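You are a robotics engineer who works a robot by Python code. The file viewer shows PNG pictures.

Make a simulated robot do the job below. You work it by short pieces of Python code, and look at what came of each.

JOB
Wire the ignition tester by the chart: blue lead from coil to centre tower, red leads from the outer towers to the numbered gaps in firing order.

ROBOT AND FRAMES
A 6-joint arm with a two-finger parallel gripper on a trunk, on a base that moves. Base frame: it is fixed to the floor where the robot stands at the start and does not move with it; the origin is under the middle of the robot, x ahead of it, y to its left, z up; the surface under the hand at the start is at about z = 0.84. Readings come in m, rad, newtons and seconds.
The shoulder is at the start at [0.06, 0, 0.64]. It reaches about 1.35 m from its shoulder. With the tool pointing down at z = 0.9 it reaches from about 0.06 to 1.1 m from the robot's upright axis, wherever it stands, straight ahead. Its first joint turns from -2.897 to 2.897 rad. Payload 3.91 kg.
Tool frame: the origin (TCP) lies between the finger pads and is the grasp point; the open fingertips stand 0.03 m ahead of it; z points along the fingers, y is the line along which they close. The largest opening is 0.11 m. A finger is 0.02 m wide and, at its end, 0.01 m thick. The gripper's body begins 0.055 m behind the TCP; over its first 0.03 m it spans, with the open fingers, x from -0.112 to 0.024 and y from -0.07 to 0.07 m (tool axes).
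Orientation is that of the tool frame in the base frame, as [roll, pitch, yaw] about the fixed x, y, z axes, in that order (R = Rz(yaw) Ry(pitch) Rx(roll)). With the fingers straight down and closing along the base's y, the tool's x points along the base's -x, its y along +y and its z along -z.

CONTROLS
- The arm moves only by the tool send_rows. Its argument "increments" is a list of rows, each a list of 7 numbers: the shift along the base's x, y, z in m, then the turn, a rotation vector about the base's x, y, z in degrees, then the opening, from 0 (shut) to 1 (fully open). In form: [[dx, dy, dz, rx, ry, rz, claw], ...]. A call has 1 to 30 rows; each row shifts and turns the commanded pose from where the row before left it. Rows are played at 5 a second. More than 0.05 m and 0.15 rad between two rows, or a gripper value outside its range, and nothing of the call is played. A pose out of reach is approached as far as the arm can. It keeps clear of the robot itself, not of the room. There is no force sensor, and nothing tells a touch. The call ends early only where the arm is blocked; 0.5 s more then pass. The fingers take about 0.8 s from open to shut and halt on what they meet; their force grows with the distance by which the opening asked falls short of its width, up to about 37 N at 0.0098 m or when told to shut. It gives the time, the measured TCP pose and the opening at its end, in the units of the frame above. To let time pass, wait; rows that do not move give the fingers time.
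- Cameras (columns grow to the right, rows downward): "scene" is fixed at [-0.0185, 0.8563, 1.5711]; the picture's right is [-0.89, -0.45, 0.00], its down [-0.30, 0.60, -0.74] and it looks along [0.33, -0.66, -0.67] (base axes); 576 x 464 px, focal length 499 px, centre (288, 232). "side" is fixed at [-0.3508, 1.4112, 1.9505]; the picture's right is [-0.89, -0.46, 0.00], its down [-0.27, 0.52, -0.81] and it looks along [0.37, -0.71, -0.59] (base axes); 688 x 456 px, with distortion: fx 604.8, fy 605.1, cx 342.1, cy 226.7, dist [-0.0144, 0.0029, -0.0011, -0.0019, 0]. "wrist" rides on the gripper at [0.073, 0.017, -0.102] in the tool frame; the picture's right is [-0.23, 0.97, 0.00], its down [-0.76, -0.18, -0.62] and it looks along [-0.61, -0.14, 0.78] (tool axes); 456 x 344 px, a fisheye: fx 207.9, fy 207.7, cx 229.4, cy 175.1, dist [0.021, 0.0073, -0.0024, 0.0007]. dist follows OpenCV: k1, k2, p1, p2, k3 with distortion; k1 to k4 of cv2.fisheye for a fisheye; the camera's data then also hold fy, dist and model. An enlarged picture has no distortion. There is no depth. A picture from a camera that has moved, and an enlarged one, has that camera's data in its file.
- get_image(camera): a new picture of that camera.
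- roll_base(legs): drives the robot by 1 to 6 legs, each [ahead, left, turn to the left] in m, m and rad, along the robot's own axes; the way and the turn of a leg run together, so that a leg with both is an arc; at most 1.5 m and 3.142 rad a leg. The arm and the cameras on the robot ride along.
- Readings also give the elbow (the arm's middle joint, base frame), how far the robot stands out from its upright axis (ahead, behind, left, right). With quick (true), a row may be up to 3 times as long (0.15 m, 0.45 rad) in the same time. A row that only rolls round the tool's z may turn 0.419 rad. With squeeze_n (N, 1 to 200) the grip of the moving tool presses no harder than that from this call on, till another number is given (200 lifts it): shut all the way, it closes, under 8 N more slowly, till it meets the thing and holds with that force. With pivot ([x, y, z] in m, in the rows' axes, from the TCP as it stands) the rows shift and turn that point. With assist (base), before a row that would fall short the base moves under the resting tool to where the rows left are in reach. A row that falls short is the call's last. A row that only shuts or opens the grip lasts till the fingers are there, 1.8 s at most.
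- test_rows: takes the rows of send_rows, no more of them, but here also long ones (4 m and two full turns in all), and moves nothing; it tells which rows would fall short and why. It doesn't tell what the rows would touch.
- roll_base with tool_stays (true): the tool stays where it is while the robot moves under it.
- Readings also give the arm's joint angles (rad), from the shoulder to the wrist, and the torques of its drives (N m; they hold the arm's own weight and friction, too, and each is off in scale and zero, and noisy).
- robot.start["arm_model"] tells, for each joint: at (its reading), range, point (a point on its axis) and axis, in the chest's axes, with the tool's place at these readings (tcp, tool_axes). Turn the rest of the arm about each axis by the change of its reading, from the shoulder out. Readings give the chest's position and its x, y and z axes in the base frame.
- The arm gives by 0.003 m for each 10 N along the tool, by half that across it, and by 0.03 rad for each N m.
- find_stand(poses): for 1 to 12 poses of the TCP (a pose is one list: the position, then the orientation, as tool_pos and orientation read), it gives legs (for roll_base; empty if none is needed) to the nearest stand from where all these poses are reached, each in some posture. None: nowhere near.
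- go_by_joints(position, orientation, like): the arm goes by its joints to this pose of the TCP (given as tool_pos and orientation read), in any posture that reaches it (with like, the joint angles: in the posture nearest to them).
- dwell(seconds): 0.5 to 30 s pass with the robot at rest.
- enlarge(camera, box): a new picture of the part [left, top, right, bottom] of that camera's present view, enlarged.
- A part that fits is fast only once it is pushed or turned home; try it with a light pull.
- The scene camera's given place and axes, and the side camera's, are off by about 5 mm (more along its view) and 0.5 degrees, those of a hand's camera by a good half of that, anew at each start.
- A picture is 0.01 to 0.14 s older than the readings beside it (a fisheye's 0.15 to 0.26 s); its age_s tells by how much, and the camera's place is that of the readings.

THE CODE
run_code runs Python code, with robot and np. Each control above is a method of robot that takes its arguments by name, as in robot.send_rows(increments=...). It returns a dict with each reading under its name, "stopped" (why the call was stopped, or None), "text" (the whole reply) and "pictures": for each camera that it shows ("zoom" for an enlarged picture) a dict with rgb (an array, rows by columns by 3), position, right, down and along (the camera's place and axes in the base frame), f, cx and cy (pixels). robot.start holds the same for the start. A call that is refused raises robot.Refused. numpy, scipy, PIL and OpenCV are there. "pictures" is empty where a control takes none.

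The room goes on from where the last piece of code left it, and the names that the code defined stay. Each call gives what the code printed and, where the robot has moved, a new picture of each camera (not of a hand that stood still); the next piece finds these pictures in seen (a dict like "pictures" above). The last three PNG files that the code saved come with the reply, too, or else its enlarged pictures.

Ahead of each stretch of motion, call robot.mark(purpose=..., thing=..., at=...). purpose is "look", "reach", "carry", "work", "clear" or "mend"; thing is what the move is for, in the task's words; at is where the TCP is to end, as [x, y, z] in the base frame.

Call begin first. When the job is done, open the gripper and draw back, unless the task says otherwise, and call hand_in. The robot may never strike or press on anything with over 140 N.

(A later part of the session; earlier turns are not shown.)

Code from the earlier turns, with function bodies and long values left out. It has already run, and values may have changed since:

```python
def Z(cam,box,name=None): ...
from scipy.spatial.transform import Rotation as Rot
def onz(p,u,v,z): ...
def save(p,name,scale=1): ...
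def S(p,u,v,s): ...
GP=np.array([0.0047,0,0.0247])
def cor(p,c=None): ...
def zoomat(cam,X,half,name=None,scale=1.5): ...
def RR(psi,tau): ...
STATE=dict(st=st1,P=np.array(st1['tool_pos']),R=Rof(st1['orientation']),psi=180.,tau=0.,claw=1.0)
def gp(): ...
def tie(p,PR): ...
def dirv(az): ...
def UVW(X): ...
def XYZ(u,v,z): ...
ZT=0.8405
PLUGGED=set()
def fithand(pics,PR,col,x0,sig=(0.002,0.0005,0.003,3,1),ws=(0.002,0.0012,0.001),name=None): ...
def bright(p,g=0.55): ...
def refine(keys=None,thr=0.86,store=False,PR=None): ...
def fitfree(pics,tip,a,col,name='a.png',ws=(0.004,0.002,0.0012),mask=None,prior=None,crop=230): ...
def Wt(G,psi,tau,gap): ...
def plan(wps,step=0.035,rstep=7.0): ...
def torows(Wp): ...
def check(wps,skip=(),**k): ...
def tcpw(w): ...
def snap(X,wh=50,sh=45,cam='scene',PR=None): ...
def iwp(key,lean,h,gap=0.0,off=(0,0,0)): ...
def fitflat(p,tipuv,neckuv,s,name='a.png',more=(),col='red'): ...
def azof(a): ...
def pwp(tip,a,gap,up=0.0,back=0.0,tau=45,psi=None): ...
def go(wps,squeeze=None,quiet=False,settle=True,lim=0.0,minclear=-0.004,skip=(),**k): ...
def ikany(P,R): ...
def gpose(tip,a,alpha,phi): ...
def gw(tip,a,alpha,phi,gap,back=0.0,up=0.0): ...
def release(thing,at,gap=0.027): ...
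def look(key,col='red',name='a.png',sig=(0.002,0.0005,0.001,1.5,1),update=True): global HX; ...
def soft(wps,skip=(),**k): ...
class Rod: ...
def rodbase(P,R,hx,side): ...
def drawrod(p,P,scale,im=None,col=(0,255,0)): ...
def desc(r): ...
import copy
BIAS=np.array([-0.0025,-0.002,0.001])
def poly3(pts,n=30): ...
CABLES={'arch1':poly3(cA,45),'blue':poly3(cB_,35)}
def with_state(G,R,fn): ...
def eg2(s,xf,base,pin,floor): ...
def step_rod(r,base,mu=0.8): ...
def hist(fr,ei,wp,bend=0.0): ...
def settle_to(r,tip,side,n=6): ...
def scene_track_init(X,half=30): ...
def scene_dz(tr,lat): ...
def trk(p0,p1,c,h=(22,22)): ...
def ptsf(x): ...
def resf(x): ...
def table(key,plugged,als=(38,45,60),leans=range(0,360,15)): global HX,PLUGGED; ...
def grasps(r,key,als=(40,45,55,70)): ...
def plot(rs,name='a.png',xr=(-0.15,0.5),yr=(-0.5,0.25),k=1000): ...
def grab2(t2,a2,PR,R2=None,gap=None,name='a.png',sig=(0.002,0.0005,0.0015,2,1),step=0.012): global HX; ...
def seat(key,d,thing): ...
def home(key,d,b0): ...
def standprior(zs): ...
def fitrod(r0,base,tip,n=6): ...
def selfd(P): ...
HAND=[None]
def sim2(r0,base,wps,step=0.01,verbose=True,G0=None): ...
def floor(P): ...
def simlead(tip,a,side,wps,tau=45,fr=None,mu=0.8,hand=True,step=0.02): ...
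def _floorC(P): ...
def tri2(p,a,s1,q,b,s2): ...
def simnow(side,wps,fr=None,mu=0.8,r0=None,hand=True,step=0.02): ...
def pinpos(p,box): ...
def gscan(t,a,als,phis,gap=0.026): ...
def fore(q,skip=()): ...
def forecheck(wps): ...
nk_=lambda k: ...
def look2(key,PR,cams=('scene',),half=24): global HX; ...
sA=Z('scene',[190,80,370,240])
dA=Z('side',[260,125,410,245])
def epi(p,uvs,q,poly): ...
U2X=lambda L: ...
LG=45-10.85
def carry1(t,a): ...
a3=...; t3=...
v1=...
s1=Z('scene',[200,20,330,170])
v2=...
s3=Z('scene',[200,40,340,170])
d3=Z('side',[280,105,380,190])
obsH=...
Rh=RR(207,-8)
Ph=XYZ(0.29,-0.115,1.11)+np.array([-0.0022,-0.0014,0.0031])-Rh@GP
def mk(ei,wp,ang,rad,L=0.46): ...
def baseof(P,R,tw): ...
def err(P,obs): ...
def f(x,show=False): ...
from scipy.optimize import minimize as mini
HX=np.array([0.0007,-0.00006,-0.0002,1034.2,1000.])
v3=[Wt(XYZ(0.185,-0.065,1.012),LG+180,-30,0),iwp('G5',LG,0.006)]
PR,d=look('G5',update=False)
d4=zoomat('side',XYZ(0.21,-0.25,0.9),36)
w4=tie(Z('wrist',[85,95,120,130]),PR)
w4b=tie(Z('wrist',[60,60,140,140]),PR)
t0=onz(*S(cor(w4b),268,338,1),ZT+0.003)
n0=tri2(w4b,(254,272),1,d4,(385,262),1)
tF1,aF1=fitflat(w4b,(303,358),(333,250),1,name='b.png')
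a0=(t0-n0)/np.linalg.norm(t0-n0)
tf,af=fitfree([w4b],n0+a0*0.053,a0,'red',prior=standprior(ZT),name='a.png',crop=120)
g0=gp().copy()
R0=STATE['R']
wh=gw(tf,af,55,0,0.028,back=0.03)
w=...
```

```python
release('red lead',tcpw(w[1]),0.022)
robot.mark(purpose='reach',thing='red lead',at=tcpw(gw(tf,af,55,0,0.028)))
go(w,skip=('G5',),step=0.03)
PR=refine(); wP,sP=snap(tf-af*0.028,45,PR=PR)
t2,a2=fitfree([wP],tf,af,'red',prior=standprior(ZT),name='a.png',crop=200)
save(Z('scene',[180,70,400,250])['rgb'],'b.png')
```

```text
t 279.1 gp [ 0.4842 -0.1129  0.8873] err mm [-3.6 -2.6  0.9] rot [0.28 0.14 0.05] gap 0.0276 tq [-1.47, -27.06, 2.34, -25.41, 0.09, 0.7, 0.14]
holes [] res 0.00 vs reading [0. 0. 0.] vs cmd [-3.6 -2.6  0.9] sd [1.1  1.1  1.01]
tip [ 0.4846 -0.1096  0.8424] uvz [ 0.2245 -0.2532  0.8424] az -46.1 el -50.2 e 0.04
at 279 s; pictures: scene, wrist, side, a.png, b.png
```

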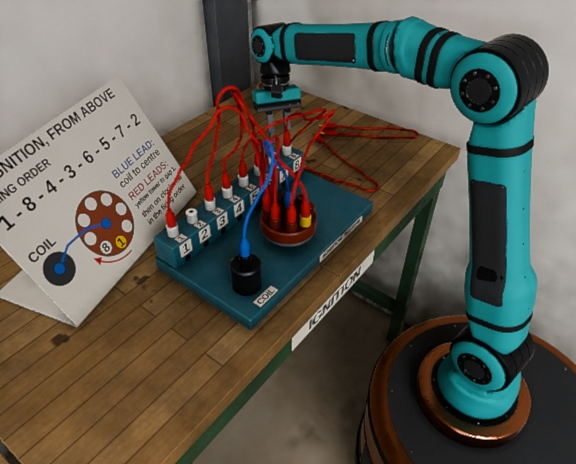

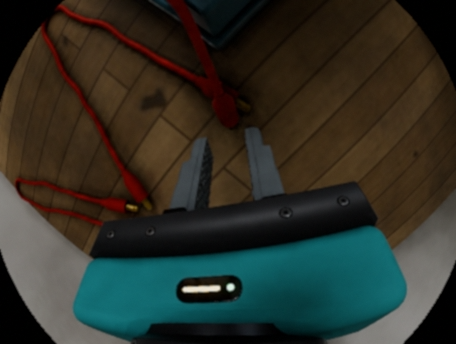

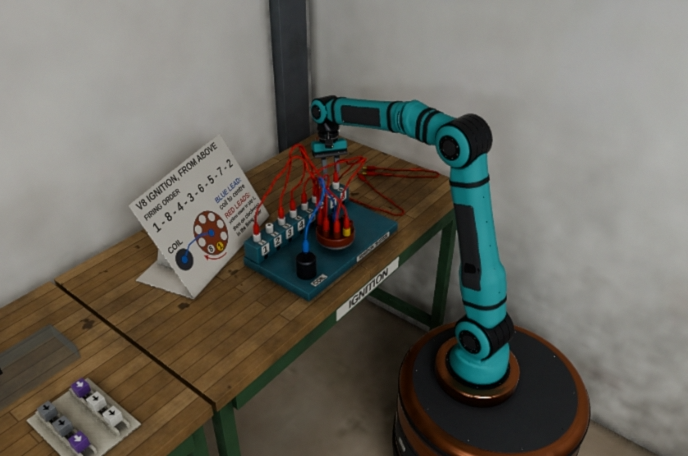

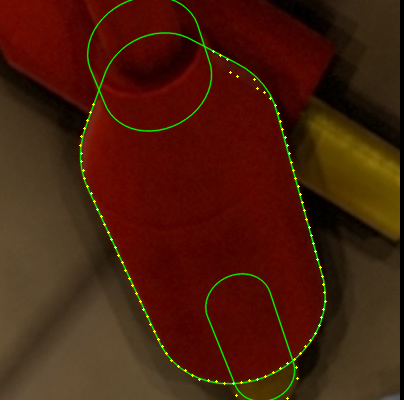

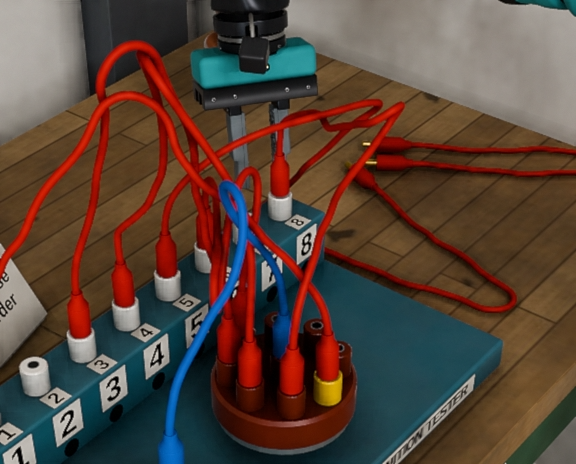

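```python
_,R2,_=gpose(t2,a2,53,0)
grab2(t2,a2,PR,R2=R2,gap=0.026)
```

```text
dG [-0.0145  0.0188 -0.0192] axis in tool [-0.7986  0.      0.6018]
t 280.6 gp [ 0.4707 -0.094   0.8675] err mm [-2.5 -2.4  0.3] rot [ 0.43 -0.06 -0.02] gap 0.0151 tq [-1.46, -25.48, 2.48, -26.81, 0.18, 0.7, -0.06]
HX [-1.25  0.13  0.19] [53.3  0.1] e 0.05
at 281 s; pictures: scene, wrist, side, a.png
```

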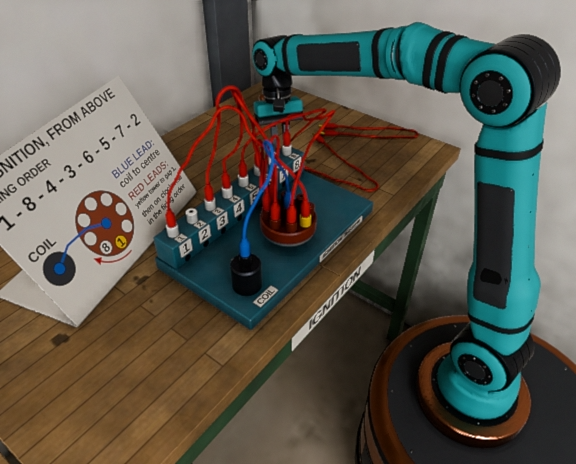

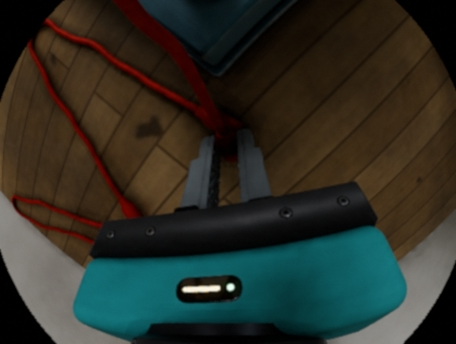

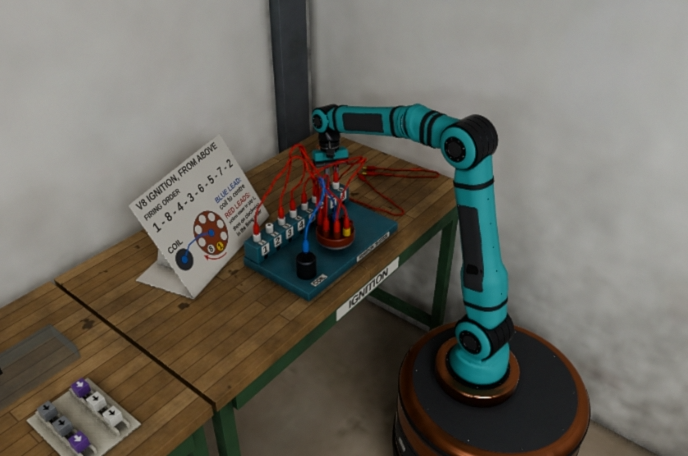

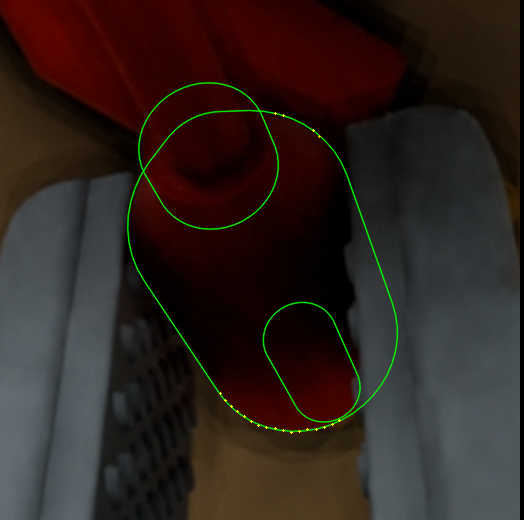

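```python
LT=265
CABLES.pop('E')
G=gp().copy()
w1=[Wt(G+[0.003,-0.003,0.05],133,-14,0),Wt(XYZ(0.225,-0.24,1.04),126,-18,0),Wt(XYZ(0.205,-0.19,1.125),114,-26,0),Wt(XYZ(0.14,-0.135,1.125),101,-34,0)]
w2=[Wt(XYZ(0.075,-0.095,1.06),92,-45,0),iwp('T6',LT,0.022,off=XYZ(0.008,-0.012,0)-XYZ(0,0,0)),iwp('T6',LT,0.006)]
check(w1+w2,skip=('T6',)); soft(w1+w2); forecheck(w1+w2)
robot.mark(purpose='carry',thing='red lead',at=tcpw(w2[-1]))
go(w1,step=0.03)
save(Z('scene',[150,30,420,250])['rgb'],'a.png'); save(Z('side',[250,90,430,250])['rgb'],'b.png')
```

```text
rows 17 qmin [ 0.24 -0.18  1.24  0.11  1.52  0.48] qmax [0.34 0.21 2.04 0.92 1.99 1.26] dq 0.12 LIMIT! edge 0.164 maxrow 0.035
   {'finger': (0.014, 'pT5', 16)}
   cables near: {'H': (0.001, 'finger', 14), 'G8': (0.015, 'body', 14), 'C': (0.024, 'finger', 16), 'T5': (0.019, 'finger', 16), 'blue': (0.024, 'finger', 16), 'A6': (0.021, 'finger', 16)}
   forearm 16 (0.114, 'pG8', {})
t 284.1 gp [0.4224 0.0201 1.1287] err mm [-1.5 -2.2  3.7] rot [ 0.16 -0.05  0.19] gap 0.0151 tq [-1.18, -19.78, 2.38, -26.44, 0.55, 0.85, -0.05]
at 284 s; pictures: scene, wrist, side, a.png, b.png
```

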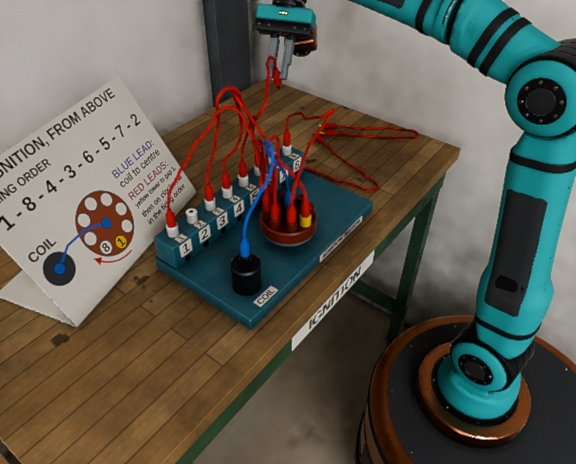

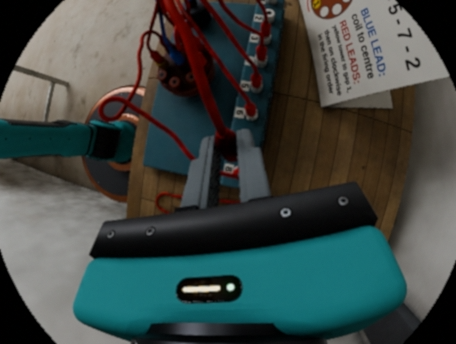

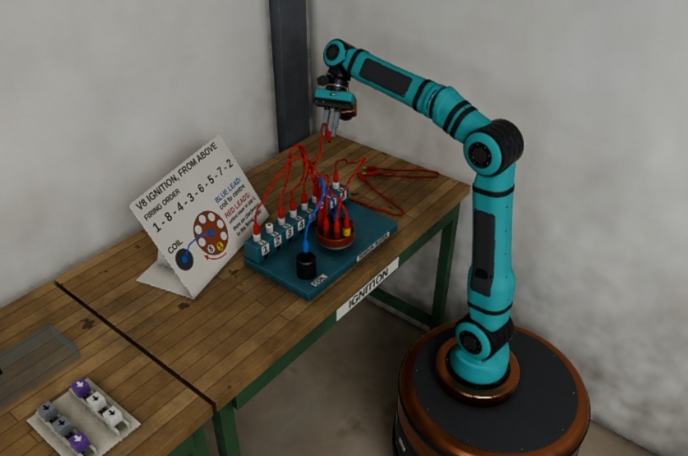

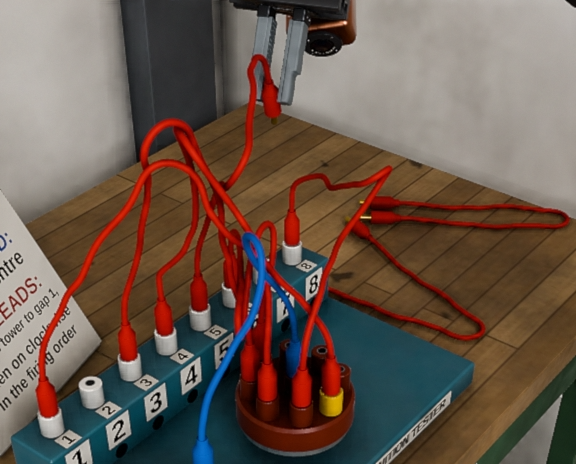

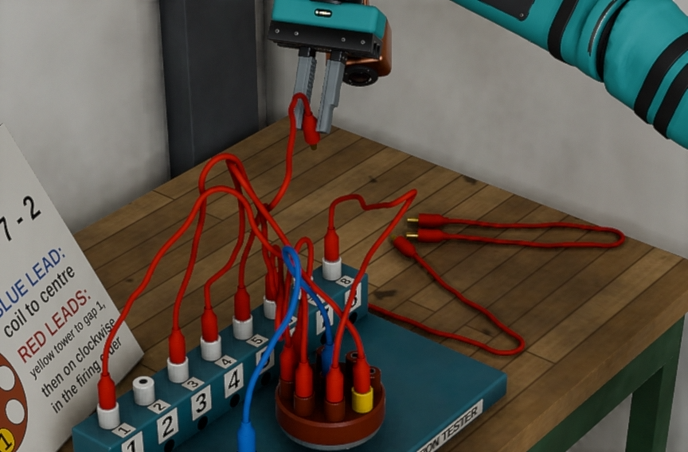

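```python
PR=refine(); w=tie(Z('wrist',[185,95,275,185]),PR); sH=zoomat('scene',PR[0]+PR[1]@GP,26)
HX,e=fithand([w,sH],PR,'red',HX,sig=(0.002,0.0005,0.002,2,1),name='a.png'); print((HX[:3]*1000).round(2),(HX[3:]-1000).round(1),e)
for LT in (258,265,271):
    w2=[Wt(XYZ(0.08,-0.085,1.055),LT-174,-45,0),iwp('T6',LT,0.022,off=XYZ(0.012,-0.01,0)-XYZ(0,0,0)),iwp('T6',LT,0.006)]
    check(w2+[iwp('T6',LT,-0.0155,gap=0.022)],skip=('T6',)); soft(w2)
```

```text
holes ['T6', 'T7', 'T8'] res 0.11 vs reading [-0.4 -0.5 -0.1] vs cmd [-1.9 -2.7  3.6] sd [0.5  0.48 0.87]
[-0.13 -0.08  2.49] [53.9 -1.4] 0.11490069231435181
rows 7 qmin [ 0.25 -0.22  1.56  0.61  1.42  1.25] qmax [ 0.32 -0.    2.1   0.95  1.82  1.34] dq 0.11 ok edge 0.217 maxrow 0.034
   {'finger': (0.0057, 'T7', 6)}
   cables near: {'H': (0.001, 'body', 4), 'G8': (0.013, 'body', 3), 'C': (0.024, 'finger', 5), 'T5': (0.022, 'finger', 5), 'blue': (0.024, 'finger', 5), 'A6': (0.022, 'finger', 5)}
rows 7 qmin [ 0.25 -0.18  1.56  0.6   1.51  1.21] qmax [0.31 0.   2.07 0.93 1.84 1.27] dq 0.1 ok edge 0.215 maxrow 0.033
   {'finger': (0.0055, 'T7', 6), 'copper': (0.0369, 'pG8', 3), 'rail': (0.0375, 'pG6', 6)}
   cables near: {'G8': (0.01, 'body', 4), 'H': (0.002, 'body', 4), 'A6': (0.02, 'finger', 5), 'T5': (0.02, 'finger', 5)}
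rows 7 qmin [ 0.24 -0.14  1.55  0.59  1.58  1.16] qmax [0.3  0.01 2.04 0.9  1.86 1.2 ] dq 0.09 ok edge 0.213 maxrow 0.033
   {'finger': (0.0055, 'T7', 6), 'copper': (0.0244, 'row', 6), 'rail': (0.0272, 'pG6', 6)}
   cables near: {'G8': (0.01, 'copper', 2), 'H': (0.002, 'body', 4), 'A6': (0.019, 'finger', 5), 'G6': (0.018, 'rail', 4), 'T5': (0.019, 'finger', 5)}
at 284 s; pictures: a.png
```

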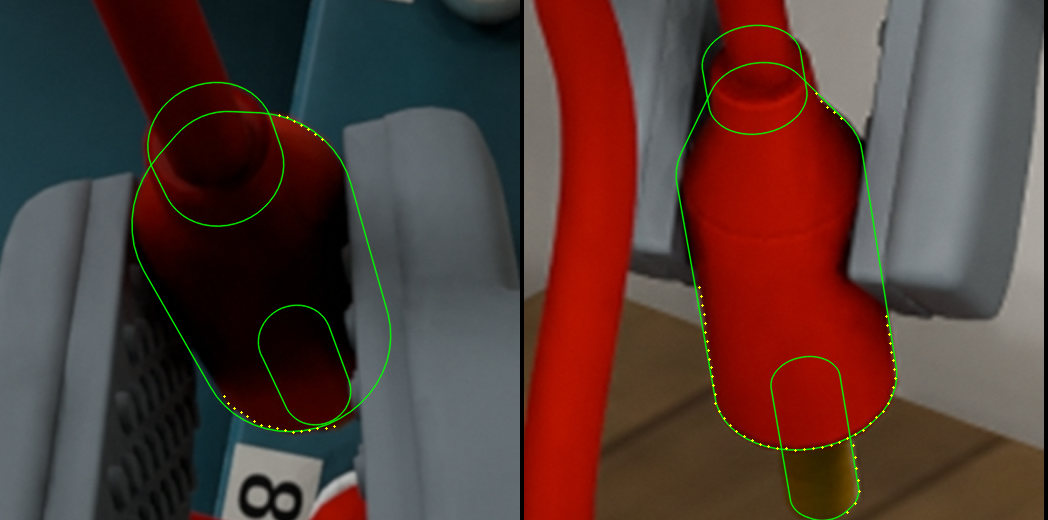

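```python
HX=np.array([-0.0007,0,0.0012,1053.6,1000.]); LT=266
w2=[Wt(XYZ(0.08,-0.085,1.055),LT-174,-45,0),iwp('T6',LT,0.022,off=XYZ(0.012,-0.01,0)-XYZ(0,0,0)),iwp('T6',LT,0.006)]
robot.mark(purpose='carry',thing='red lead',at=tcpw(w2[-1]))
go(w2,step=0.025,skip=('T6',))
PR,d=look('T6')
save(Z('scene',[200,90,380,250])['rgb'],'b.png')
```

```text
t 287.4 gp [0.3354 0.1477 0.9923] err mm [-1.9 -2.4  2.1] rot [-0.08  0.06 -0.1 ] gap 0.0151 tq [-1.36, -8.94, 2.12, -26.61, 1.18, 1.03, 0.0]
holes ['T8', 'G2'] res 0.04 vs reading [-1.1  0.2  0.4] vs cmd [-3.  -2.1  2.5] sd [0.19 0.15 0.33]
in hand [-0.72  0.04  1.12] [54.1 -0.1] e 0.05
tip-hole mm [-0.61 -0.46  7.59] axis [-0.004 -0.009 -1.   ]
at 287 s; pictures: scene, wrist, side, a.png, b.png
```

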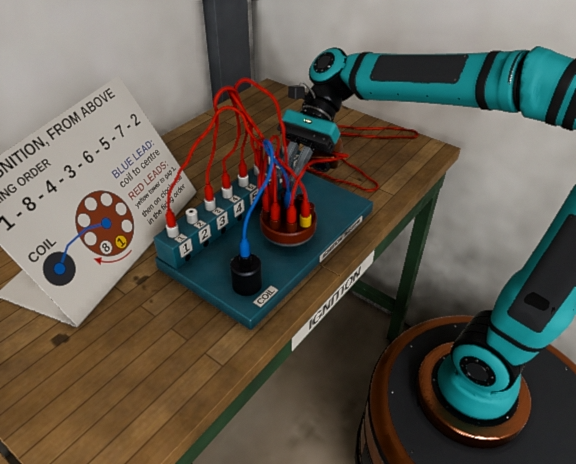

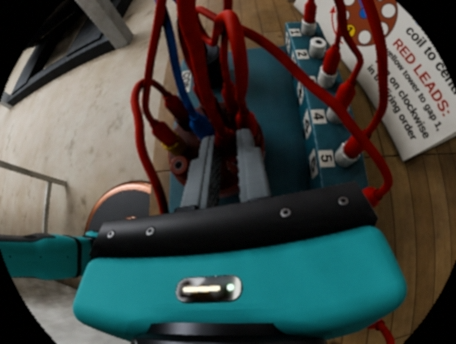

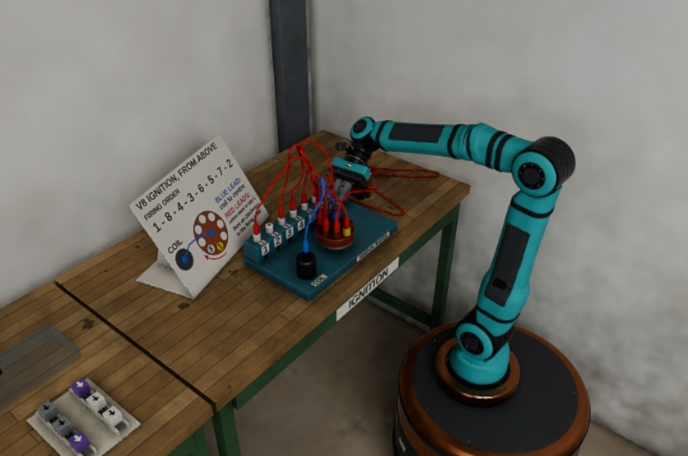

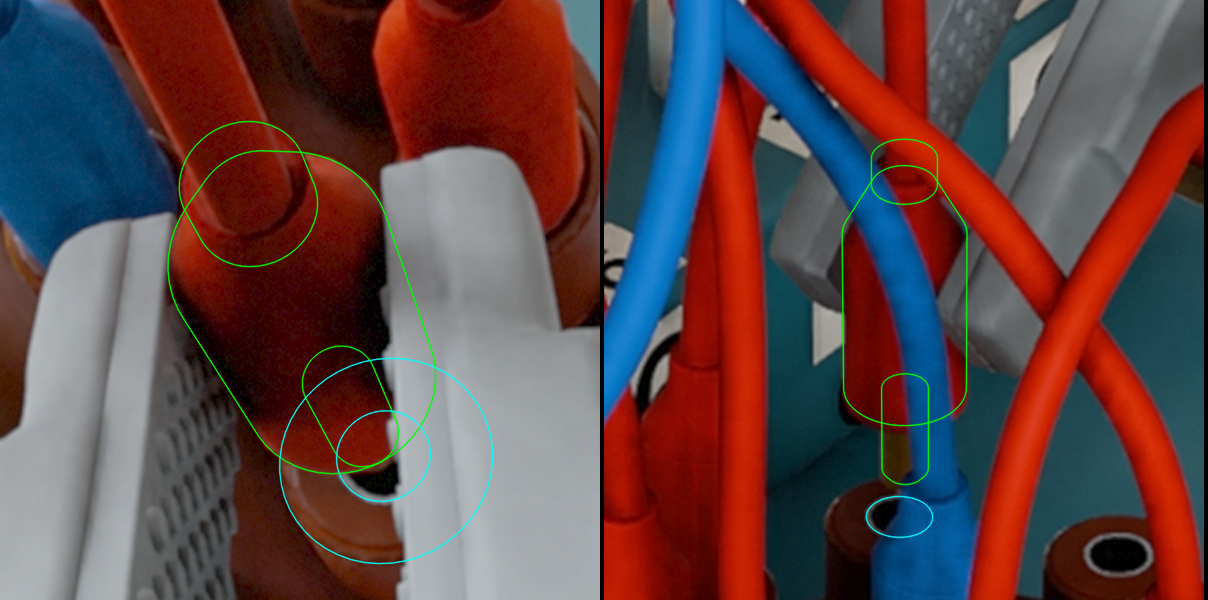

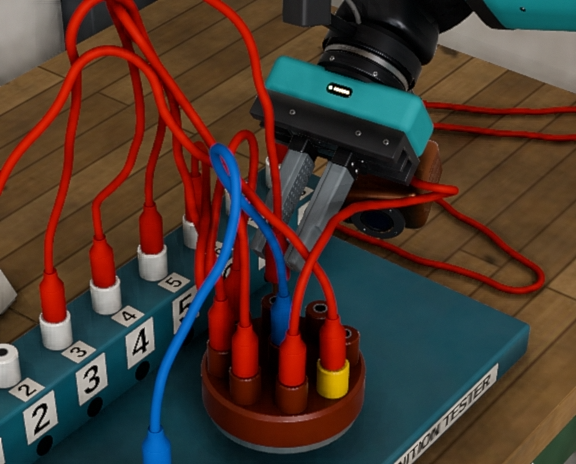

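```python
seat('T6',d,'red lead')
PR,d=look('T6',update=False)
```

```text
holes ['T8', 'G2'] res 0.04 vs reading [-1.1  0.2  0.4] vs cmd [-3.  -2.1  2.5] sd [0.19 0.15 0.33]
t 288.7 gp [0.3356 0.1487 0.9789] err mm [-2.3 -1.8  2.3] rot [ 0.19 -0.1  -0.06] gap 0.0151 tq [-1.33, -8.42, 2.19, -24.04, 0.2, 0.64, -0.03]
holes ['T8', 'G2'] res 0.09 vs reading [-0.7 -0.8  0.9] vs cmd [-3.  -2.5  3.2] sd [0.18 0.16 0.33]
tip-hole mm [ 0.11 -0.25 -5.31] axis [-0.    -0.005 -1.   ]
t 290.0 gp [0.3357 0.1485 0.9709] err mm [-2.2 -2.1  7.7] rot [ 0.77 -0.11  0.04] gap 0.0151 tq [0.67, -3.53, 2.3, -16.44, -2.37, -0.61, -0.15]
holes ['T8', 'G2'] res 0.07 vs reading [-0.7 -0.9  0.5] vs cmd [-2.9 -2.9  8.2] sd [0.17 0.17 0.32]
tip-hole mm [  0.22  -0.33 -13.71] axis [-0.     0.005 -1.   ]
holes ['T8', 'G2'] res 0.07 vs reading [-0.7 -0.9  0.5] vs cmd [-2.9 -2.9  8.2] sd [0.17 0.17 0.32]
t 290.9 gp [0.3352 0.1483 0.9706] err mm [-2.8 -2.3 -1.3] rot [-0.25  0.14 -0.06] gap 0.0151 tq [-1.09, -12.14, 1.68, -33.97, 2.43, 1.58, -0.11]
holes ['T8', 'G2'] res 0.05 vs reading [-0.4 -0.   0.4] vs cmd [-3.1 -2.3 -0.9] sd [0.17 0.16 0.31]
tip-hole mm [ -0.09  -0.24 -14.07] axis [-0.004 -0.012 -1.   ]
HOLDS T6
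holes ['T8', 'G2'] res 0.05 vs reading [-0.4  0.   0.4] vs cmd [-3.1 -2.2 -0.9] sd [0.17 0.16 0.31]
in hand [-0.63  0.02  1.11] [54. -0.] e 0.04
tip-hole mm [ -0.09  -0.23 -14.07] axis [-0.004 -0.012 -1.   ]
at 291 s; pictures: scene, wrist, side, a.png
```

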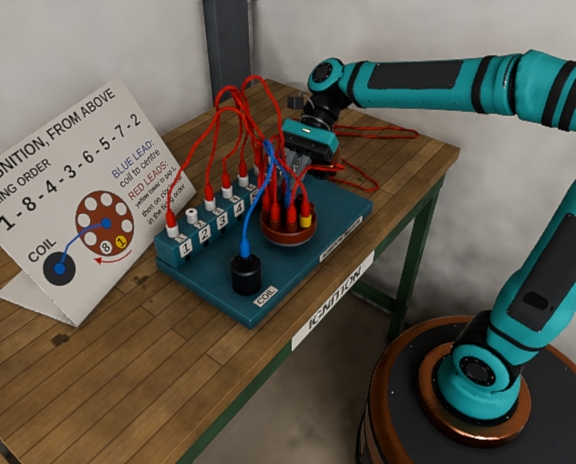

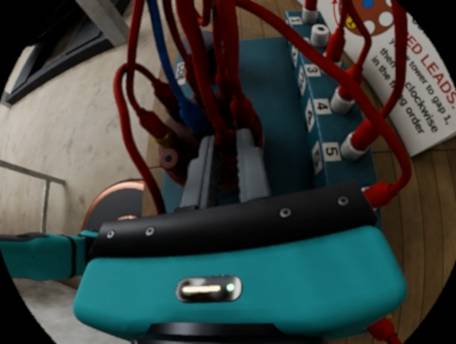

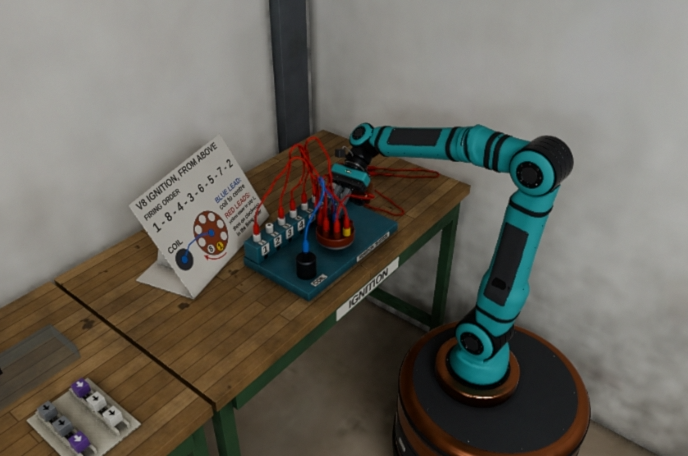

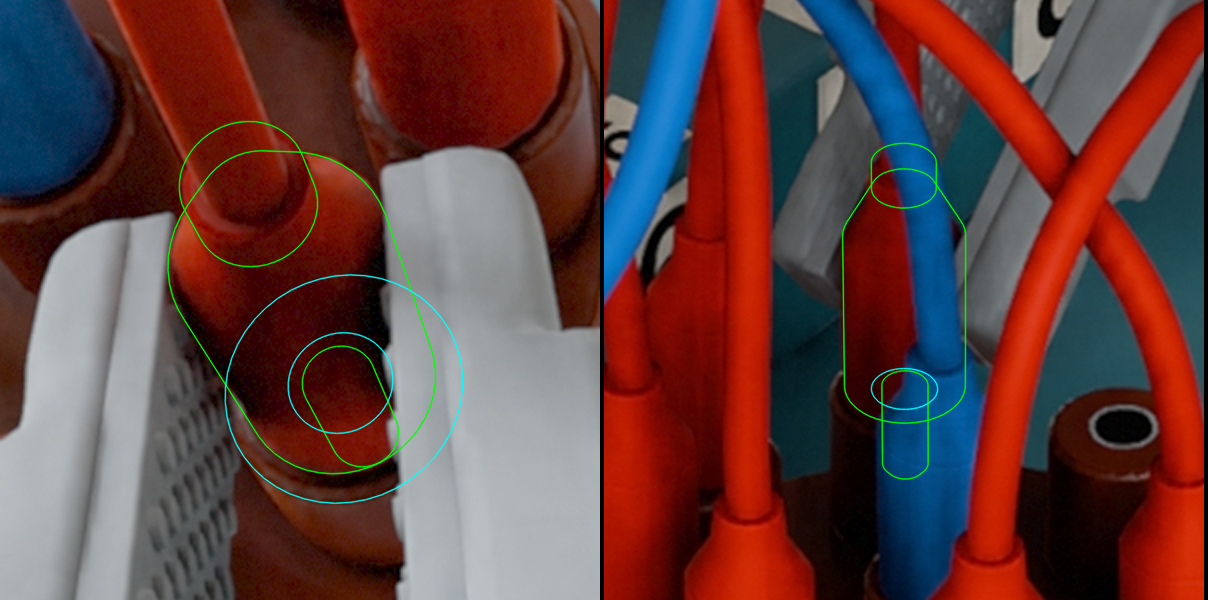

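```python
HXt=HX.copy(); HX=np.array([0.0007,0,-0.0002,1034.2,1000.])
obs2=[(s3,[(165,165),(190,138),(240,113),(310,102),(400,98),(450,93),(470,95),(440,130),(410,170),(375,225),(357,270),(340,320),(330,365)]),(d3,[(180,195),(215,160),(270,138),(350,126),(440,121),(480,140),(450,175),(415,235),(390,290),(362,380)])]
R2_=RR(218,-21); P2_=XYZ(0.25,-0.11,1.04)+np.array([-0.0036,-0.0025,0.0026])-R2_@GP
tipE=XYZ(0.2255,-0.254,0.8435)
def f2(x,show=False):
    e=[];rs=[]
    for P,R,ob in ((Ph,Rh,obsH),(P2_,R2_,obs2)):
        r=mk(np.exp(x[0]),0.1,x[1]*100,0.02,L=x[3]); b=baseof(P,R,x[2]*100); r.solve(b,it=100); r.xp=r.x.copy(); r.solve(b,pin=(tipE,np.ones(3)),it=300); e+=list(err(r.P,ob)); rs.append(r)
    return rs if show else np.sqrt(np.mean(np.square(e)))
best=[]
for x0 in ([np.log(0.0013),1.8,0,0.46],[np.log(0.003),1.3,-0.4,0.45]):
    x0=np.array(x0); s=mini(f2,x0,method='Nelder-Mead',options=dict(maxfev=120,initial_simplex=x0+np.vstack([np.zeros(4),np.diag([0.4,-0.3,-0.3,-0.02])]))); best.append((s.fun,s.x)); print(s.fun,np.exp(s.x[0]),s.x[1:])
xb=min(best,key=lambda b:b[0])[1]; ra,rb=f2(xb,True); save(drawrod(s1,ra.P,1),'a.png'); save(drawrod(s3,rb.P,1),'b.png'); print(ra.a,rb.a)
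HX=HXt
sF=Z('scene',[300,100,440,210]); save(bright(sF,.8),'c.png')
```

```text
2.73522723004081 0.002041272233341487 [1.6262 0.3582 0.4579]
2.6866169071040447 0.0020598116375977658 [1.6348 0.3625 0.4596]
[ 0.2294 -0.143  -0.9628] [ 0.2006  0.0113 -0.9796]
at 291 s; pictures: a.png, b.png, c.png
```

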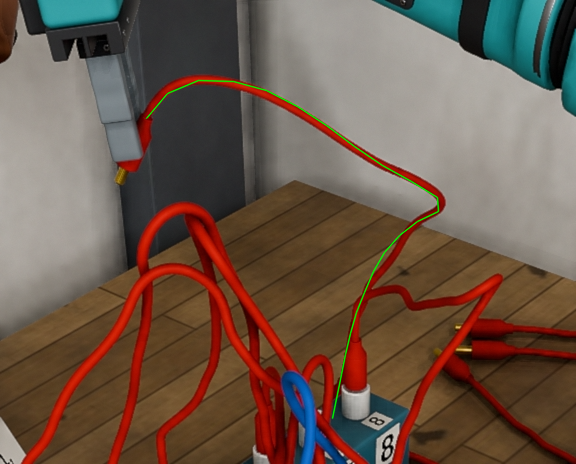

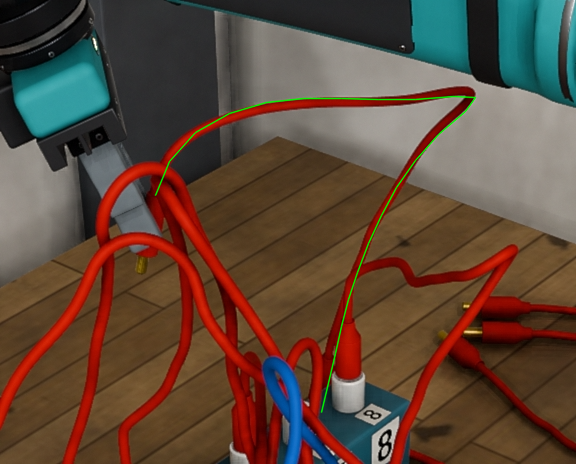

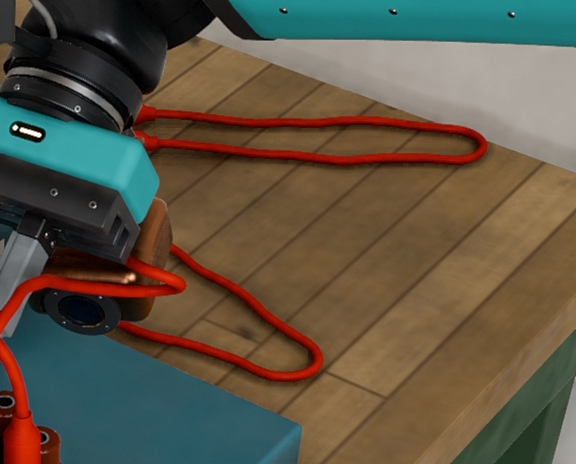

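```python
tF2,aF2=fitflat(w4b,(50,160),(140,70),1,name='a.png',more=[dA])
tG1,aG1=fitflat(dA,(447,182),(505,186),1,name='b.png',more=[sA])
tG2,aG2=fitflat(dA,(448,161),(505,163),1,name='c.png',more=[sA])
print(Rod.fr)
gscan(tF2,aF2,(34,),(0,)); 
table('G7',PLUGGED,als=(33,36,45),leans=list(range(25,66,5))+list(range(170,230,10))+list(range(315,350,5)))
table('T7',PLUGGED|{'G7'},als=(38,45,55,62),leans=range(190,300,10))
```

```text
tip [ 0.4497 -0.24    0.8477] uvz [ 0.2148 -0.3878  0.8477] az -32.5 el 0.0 e 0.26
tip [ 0.4407 -0.2608  0.8425] uvz [ 0.2099 -0.4099  0.8425] az 21.6 el 0.1 e 0.45
tip [ 0.4518 -0.2824  0.8489] uvz [ 0.2248 -0.4291  0.8489] az 26.0 el -0.1 e 0.26
0.003
34 0: finger-table -0 cam-table 8
G7
   33 25:9f/13 30:7f/11 35:5f/9 40:5f/7 45:4f/1 50:3f/4 55:3f/2 60:5f/1 65:6f/1 170:15f/21 180:18f/23 190:15f/21X 200:11f/15 210:7f/11 220:5f/7 315:4f/6 320:5f/7 325:5f/9 330:7f/11 335:9f/13 340:11f/15 345:14f/18
   36 25:9f/14 30:7f/11 35:5f/10 40:4f/7 45:3f/1 50:1f/4 55:1f/1 60:3f/2 65:5f/1 170:15f/22 180:18f/24 190:15f/22X 200:11f/17 210:7f/11 220:4f/8 315:3f/6 320:4f/8 325:5f/10 330:7f/11 335:9f/14 340:11f/17 345:13f/20
   45 25:9f/18X 30:7f/16X 35:5f/11X 40:2f/6X 45:1f/3X 50:0f/4 170:5c/7 180:19f/25 190:15f/22 200:11f/20 210:7f/16 220:2f/11 315:1f/8 320:2f/11 325:5f/14X 330:7f/16X 335:9f/18X 340:11f/20X 345:13f/21X
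T7
   38 190:9f/9 200:7f/12X 210:5f/21 220:5f/30 230:5f/29 240:5f/27 250:5f/24 260:2f/21 270:0f/18 280:0f/15 290:1f/10
   45 190:10f/10 200:7f/18X 210:5f/28 220:4f/30 230:4f/29 240:4f/27 250:5f/24 260:2f/22 270:0f/19 280:0f/17 290:1f/12
   55 190:10f/20 200:8f/25X 210:6f/27 220:4f/29 230:3f/28 240:3f/26 250:4f/24 260:2f/22 270:0f/20 280:0f/18 290:1f/15
   62 190:9f/20 200:8f/25X 210:6f/27 220:4f/28 230:3f/27 240:3f/25 250:3f/23 260:2f/21 270:0f/20 280:0f/18 290:1f/17
at 291 s; pictures: a.png, b.png, c.png
```

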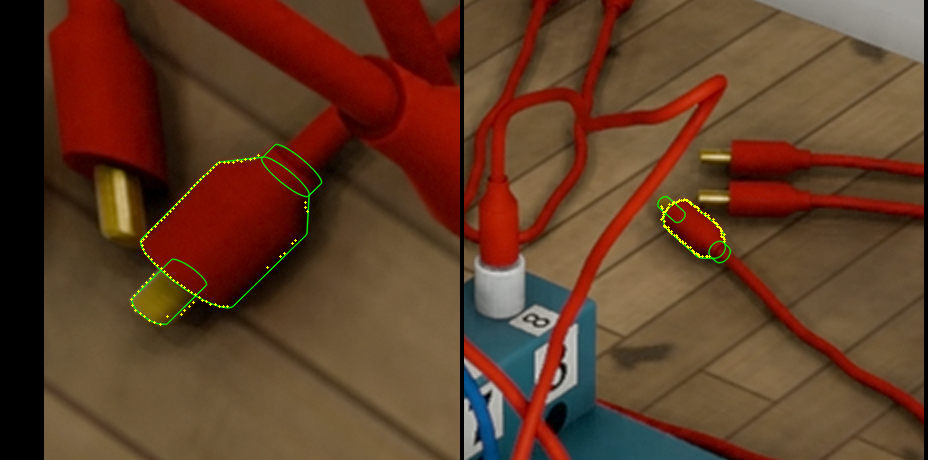

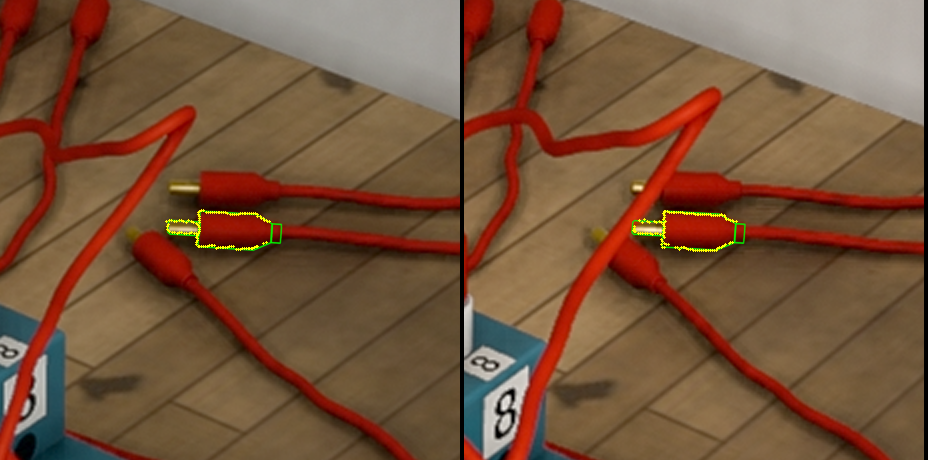

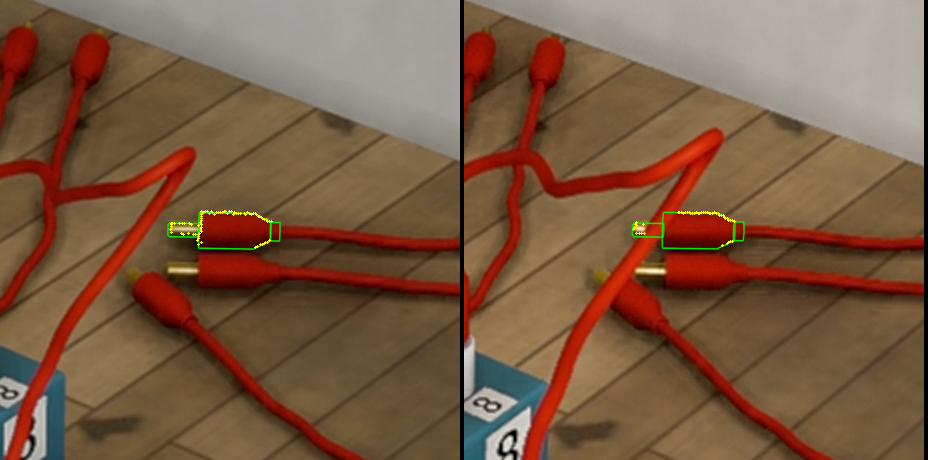

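```python
RP2=dict(ei=0.002,ang=165,tw=0,fr=0.003)
def mk2(**k):
    p={**RP2,**k}; r=mk(p['ei'],0.1,p['ang'],0.02); r.fr=p['fr']; return r,p
def base2(P,R,side,tw):
    p,F=rodbase(P,R,HX,side); return p,F@Rot.from_euler('z',tw,degrees=True).as_matrix()
def simlead2(G0,side,wps,tip0=None,mu=0.8,step=0.015,r0=None,**k):
    r,p=mk2(**k); G,R=G0[:2]; b=base2(G+BIAS-R@GP,R,side,p['tw'])
    if r0 is None:
        step_rod(r,b)
        if tip0 is not None: r=fitrod(r,b,tip0)
    else: r=copy.deepcopy(r0)
    r.hist=[r.P.copy()]
    for P,R in with_state(G,R,lambda:torows(plan(wps,step=step,rstep=6))[1]):
        HAND[0]=(P+BIAS,R,slice(0,3)); b=base2(P+BIAS,R,side,p['tw']); step_rod(r,b,mu=mu); r.hist.append(r.P.copy())
    HAND[0]=None; r.base=b; return r
CABLES['E']=poly3(U2X([(0.14,-0.025,0.998),(0.14,-0.025,1.04),(0.135,-0.025,1.10),(0.12,-0.025,1.16),(0.09,-0.025,1.19),(0.06,-0.025,1.175),(0.04,-0.027,1.12),(0.03,-0.029,1.06),(0.029,-0.029,1.0)]),40)
HXt=HX.copy(); HX=np.array([0,0,0,1034.,1000.]); LG=42-10.85
G0=pwp(tF2,aF2,0,tau=56); G=G0[0]; ps=azof(aF2)+180
end=[Wt(XYZ(0.235,-0.205,1.05),205,-20,0),Wt(XYZ(0.18,-0.158,1.012),LG+180,-30,0),iwp('G7',LG,0.006)]
st=[Wt(G+[0,0,0.04]+dirv(ps)*0.005,ps,55,0)]
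V={'A':st+[Wt(XYZ(0.25,-0.38,1.05),ps+15,42,0),Wt(XYZ(0.36,-0.36,1.17),190,22,0),Wt(XYZ(0.37,-0.31,1.13),205,5,0),Wt(XYZ(0.32,-0.26,1.08),205,-8,0)]+end,
   'B':st+[Wt(XYZ(0.28,-0.39,0.97),ps+12,45,0),Wt(XYZ(0.42,-0.38,1.06),185,25,0),Wt(XYZ(0.41,-0.31,1.09),203,3,0),Wt(XYZ(0.32,-0.26,1.08),205,-10,0)]+end,
   'C':st+[Wt(XYZ(0.21,-0.34,0.98),ps+20,30,0),Wt(XYZ(0.24,-0.27,1.04),190,0,0)]+end}
RS={}
for k,v in V.items():
    with_state(G0[0],G0[1],lambda:check(v,skip=('G7',)))
    for tw in (0,-36):
        r=simlead2(G0,1,v,tip0=tF1,tw=tw); RS[k,tw]=r; print(k,tw,desc(r))
plot([RS[k] for k in RS],'a.png',yr=(-0.6,0.25)); plot(RS['A',0].hist[::8]+[RS['A',0]],'b.png',yr=(-0.6,0.25))
HX=HXt
```

```text
rows 25 qmin [-0.04 -0.19  0.87 -0.66  0.15 -0.78] qmax [0.51 0.41 2.23 0.25 1.92 0.72] dq 0.34 ok edge 0.106 maxrow 0.036
   {'finger': (0.0138, 'pG6', 24)}
A 0 tip uvz [ 0.149 -0.222  0.843] az -32 el -42 apex uvz [-0.033 -0.193  1.046] 
A -36 tip uvz [ 0.138 -0.219  0.843] az -29 el -45 apex uvz [-0.034 -0.193  1.054] 
rows 25 qmin [-0.04 -0.17  0.83 -0.67  0.15 -0.73] qmax [0.5  0.49 2.23 0.26 1.92 0.73] dq 0.4 ok edge 0.079 maxrow 0.036
   {'finger': (0.0138, 'pG6', 24)}
B 0 tip uvz [ 0.211 -0.231  0.843] az -18 el -32 apex uvz [ 0.002 -0.251  1.017] 
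B -36 tip uvz [ 0.152 -0.219  0.843] az -28 el -42 apex uvz [-0.031 -0.195  1.045] 
rows 19 qmin [-0.04 -0.19  1.32 -0.66  0.15 -0.64] qmax [0.48 0.23 2.23 0.16 1.92 0.72] dq 0.48 ok edge 0.156 maxrow 0.036
   {'finger': (0.0138, 'pG6', 18)}
C 0 tip uvz [ 0.173 -0.21   0.843] az -14 el -44 apex uvz [-0.018 -0.225  1.042] 
C -36 tip uvz [ 0.156 -0.217  0.843] az -25 el -43 apex uvz [-0.031 -0.196  1.043]
at 291 s; pictures: a.png, b.png
```

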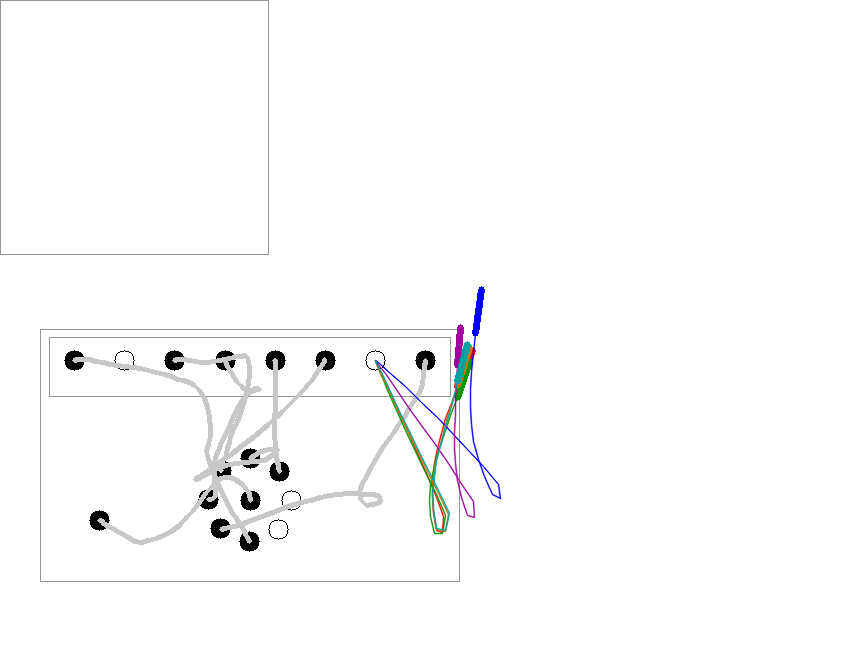

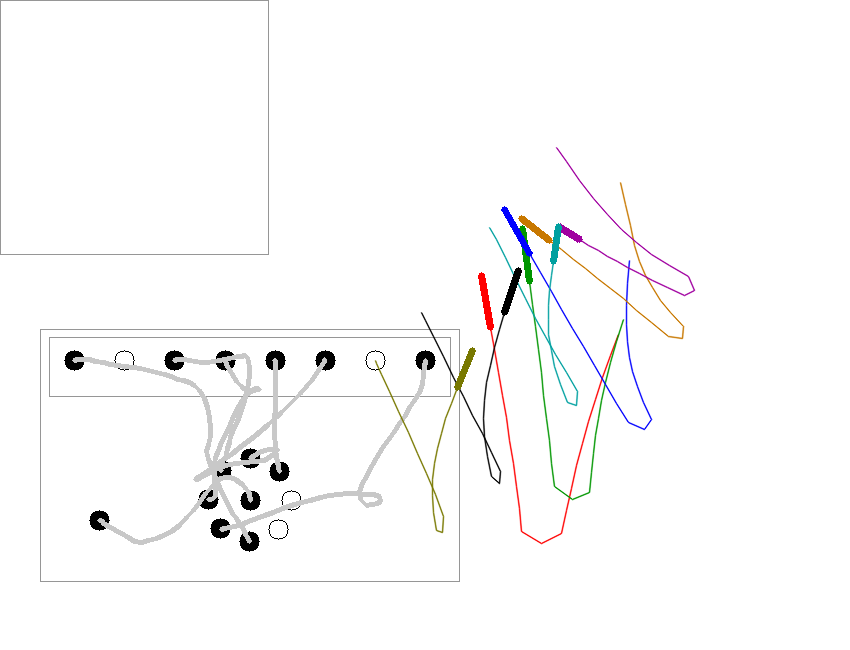

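```python
HXt=HX.copy(); HX=np.array([0.0007,0,-0.0002,1034.2,1000.]); svE=CABLES.pop('E')
r,p=mk2(); b=base2(Ph,Rh,-1,36); r.fr=0; r.solve(b,it=100); r.xp=r.x.copy(); r.solve(b,pin=(tipE,np.ones(3)),floor=floor,it=300); r.anchor=tipE.copy(); r.fr=0.003
Gh=(XYZ(0.29,-0.115,1.11),Rh)
for mu in (0.8,1.3,2.0):
    rr=simlead2(Gh,-1,v2+v3,r0=r,mu=mu,tw=36); print(mu,desc(rr),[UVW(h[-1])[0][:2].round(3).tolist() for h in rr.hist[::5]])
CABLES['E']=svE
# whole carry of the last lead, for comparison with what was seen
G0E=pwp(t3,a3,0,tau=56); svE=CABLES.pop('E')
for tw,mu in ((0,1.0),(36,1.0),(36,2.0)):
    rr=simlead2(G0E,-1,v1,mu=mu,tw=tw); print(tw,mu,desc(rr),[UVW(h[-1])[0].round(2).tolist() for h in rr.hist[::6]])
CABLES['E']=svE; HX=HXt
```

```text
0.8 tip uvz [ 0.225 -0.254  0.843] az -47 el -51 apex uvz [ 0.07  -0.206  1.065]  [[0.226, -0.254], [0.226, -0.254], [0.226, -0.254], [0.226, -0.254], [0.226, -0.254]]
1.3 tip uvz [ 0.225 -0.254  0.843] az -47 el -51 apex uvz [ 0.07  -0.206  1.065]  [[0.226, -0.254], [0.226, -0.254], [0.226, -0.254], [0.226, -0.254], [0.226, -0.254]]
2.0 tip uvz [ 0.225 -0.254  0.843] az -47 el -51 apex uvz [ 0.07  -0.206  1.065]  [[0.226, -0.254], [0.226, -0.254], [0.226, -0.254], [0.226, -0.254], [0.226, -0.254]]
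0 1.0 tip uvz [ 0.302 -0.28   0.843] az -35 el -53 apex uvz [ 0.126 -0.222  1.05 ]  [[0.3, -0.59, 0.85], [0.32, -0.57, 0.85], [0.31, -0.56, 0.84], [0.31, -0.53, 0.84], [0.3, -0.46, 0.84], [0.3, -0.38, 0.84], [0.3, -0.3, 0.84], [0.3, -0.28, 0.84]]
36 1.0 tip uvz [ 0.291 -0.302  0.843] az -43 el -53 apex uvz [ 0.126 -0.209  1.045]  [[0.3, -0.59, 0.85], [0.3, -0.58, 0.85], [0.25, -0.56, 0.84], [0.25, -0.54, 0.84], [0.26, -0.47, 0.84], [0.28, -0.39, 0.84], [0.29, -0.32, 0.84], [0.29, -0.3, 0.84]]
36 2.0 tip uvz [ 0.291 -0.307  0.843] az -45 el -53 apex uvz [ 0.126 -0.209  1.044]  [[0.3, -0.59, 0.85], [0.3, -0.58, 0.85], [0.25, -0.56, 0.84], [0.25, -0.56, 0.84], [0.26, -0.48, 0.84], [0.28, -0.4, 0.84], [0.29, -0.33, 0.84], [0.29, -0.31, 0.84]]
at 291 s; pictures: none, as the robot has not moved
```

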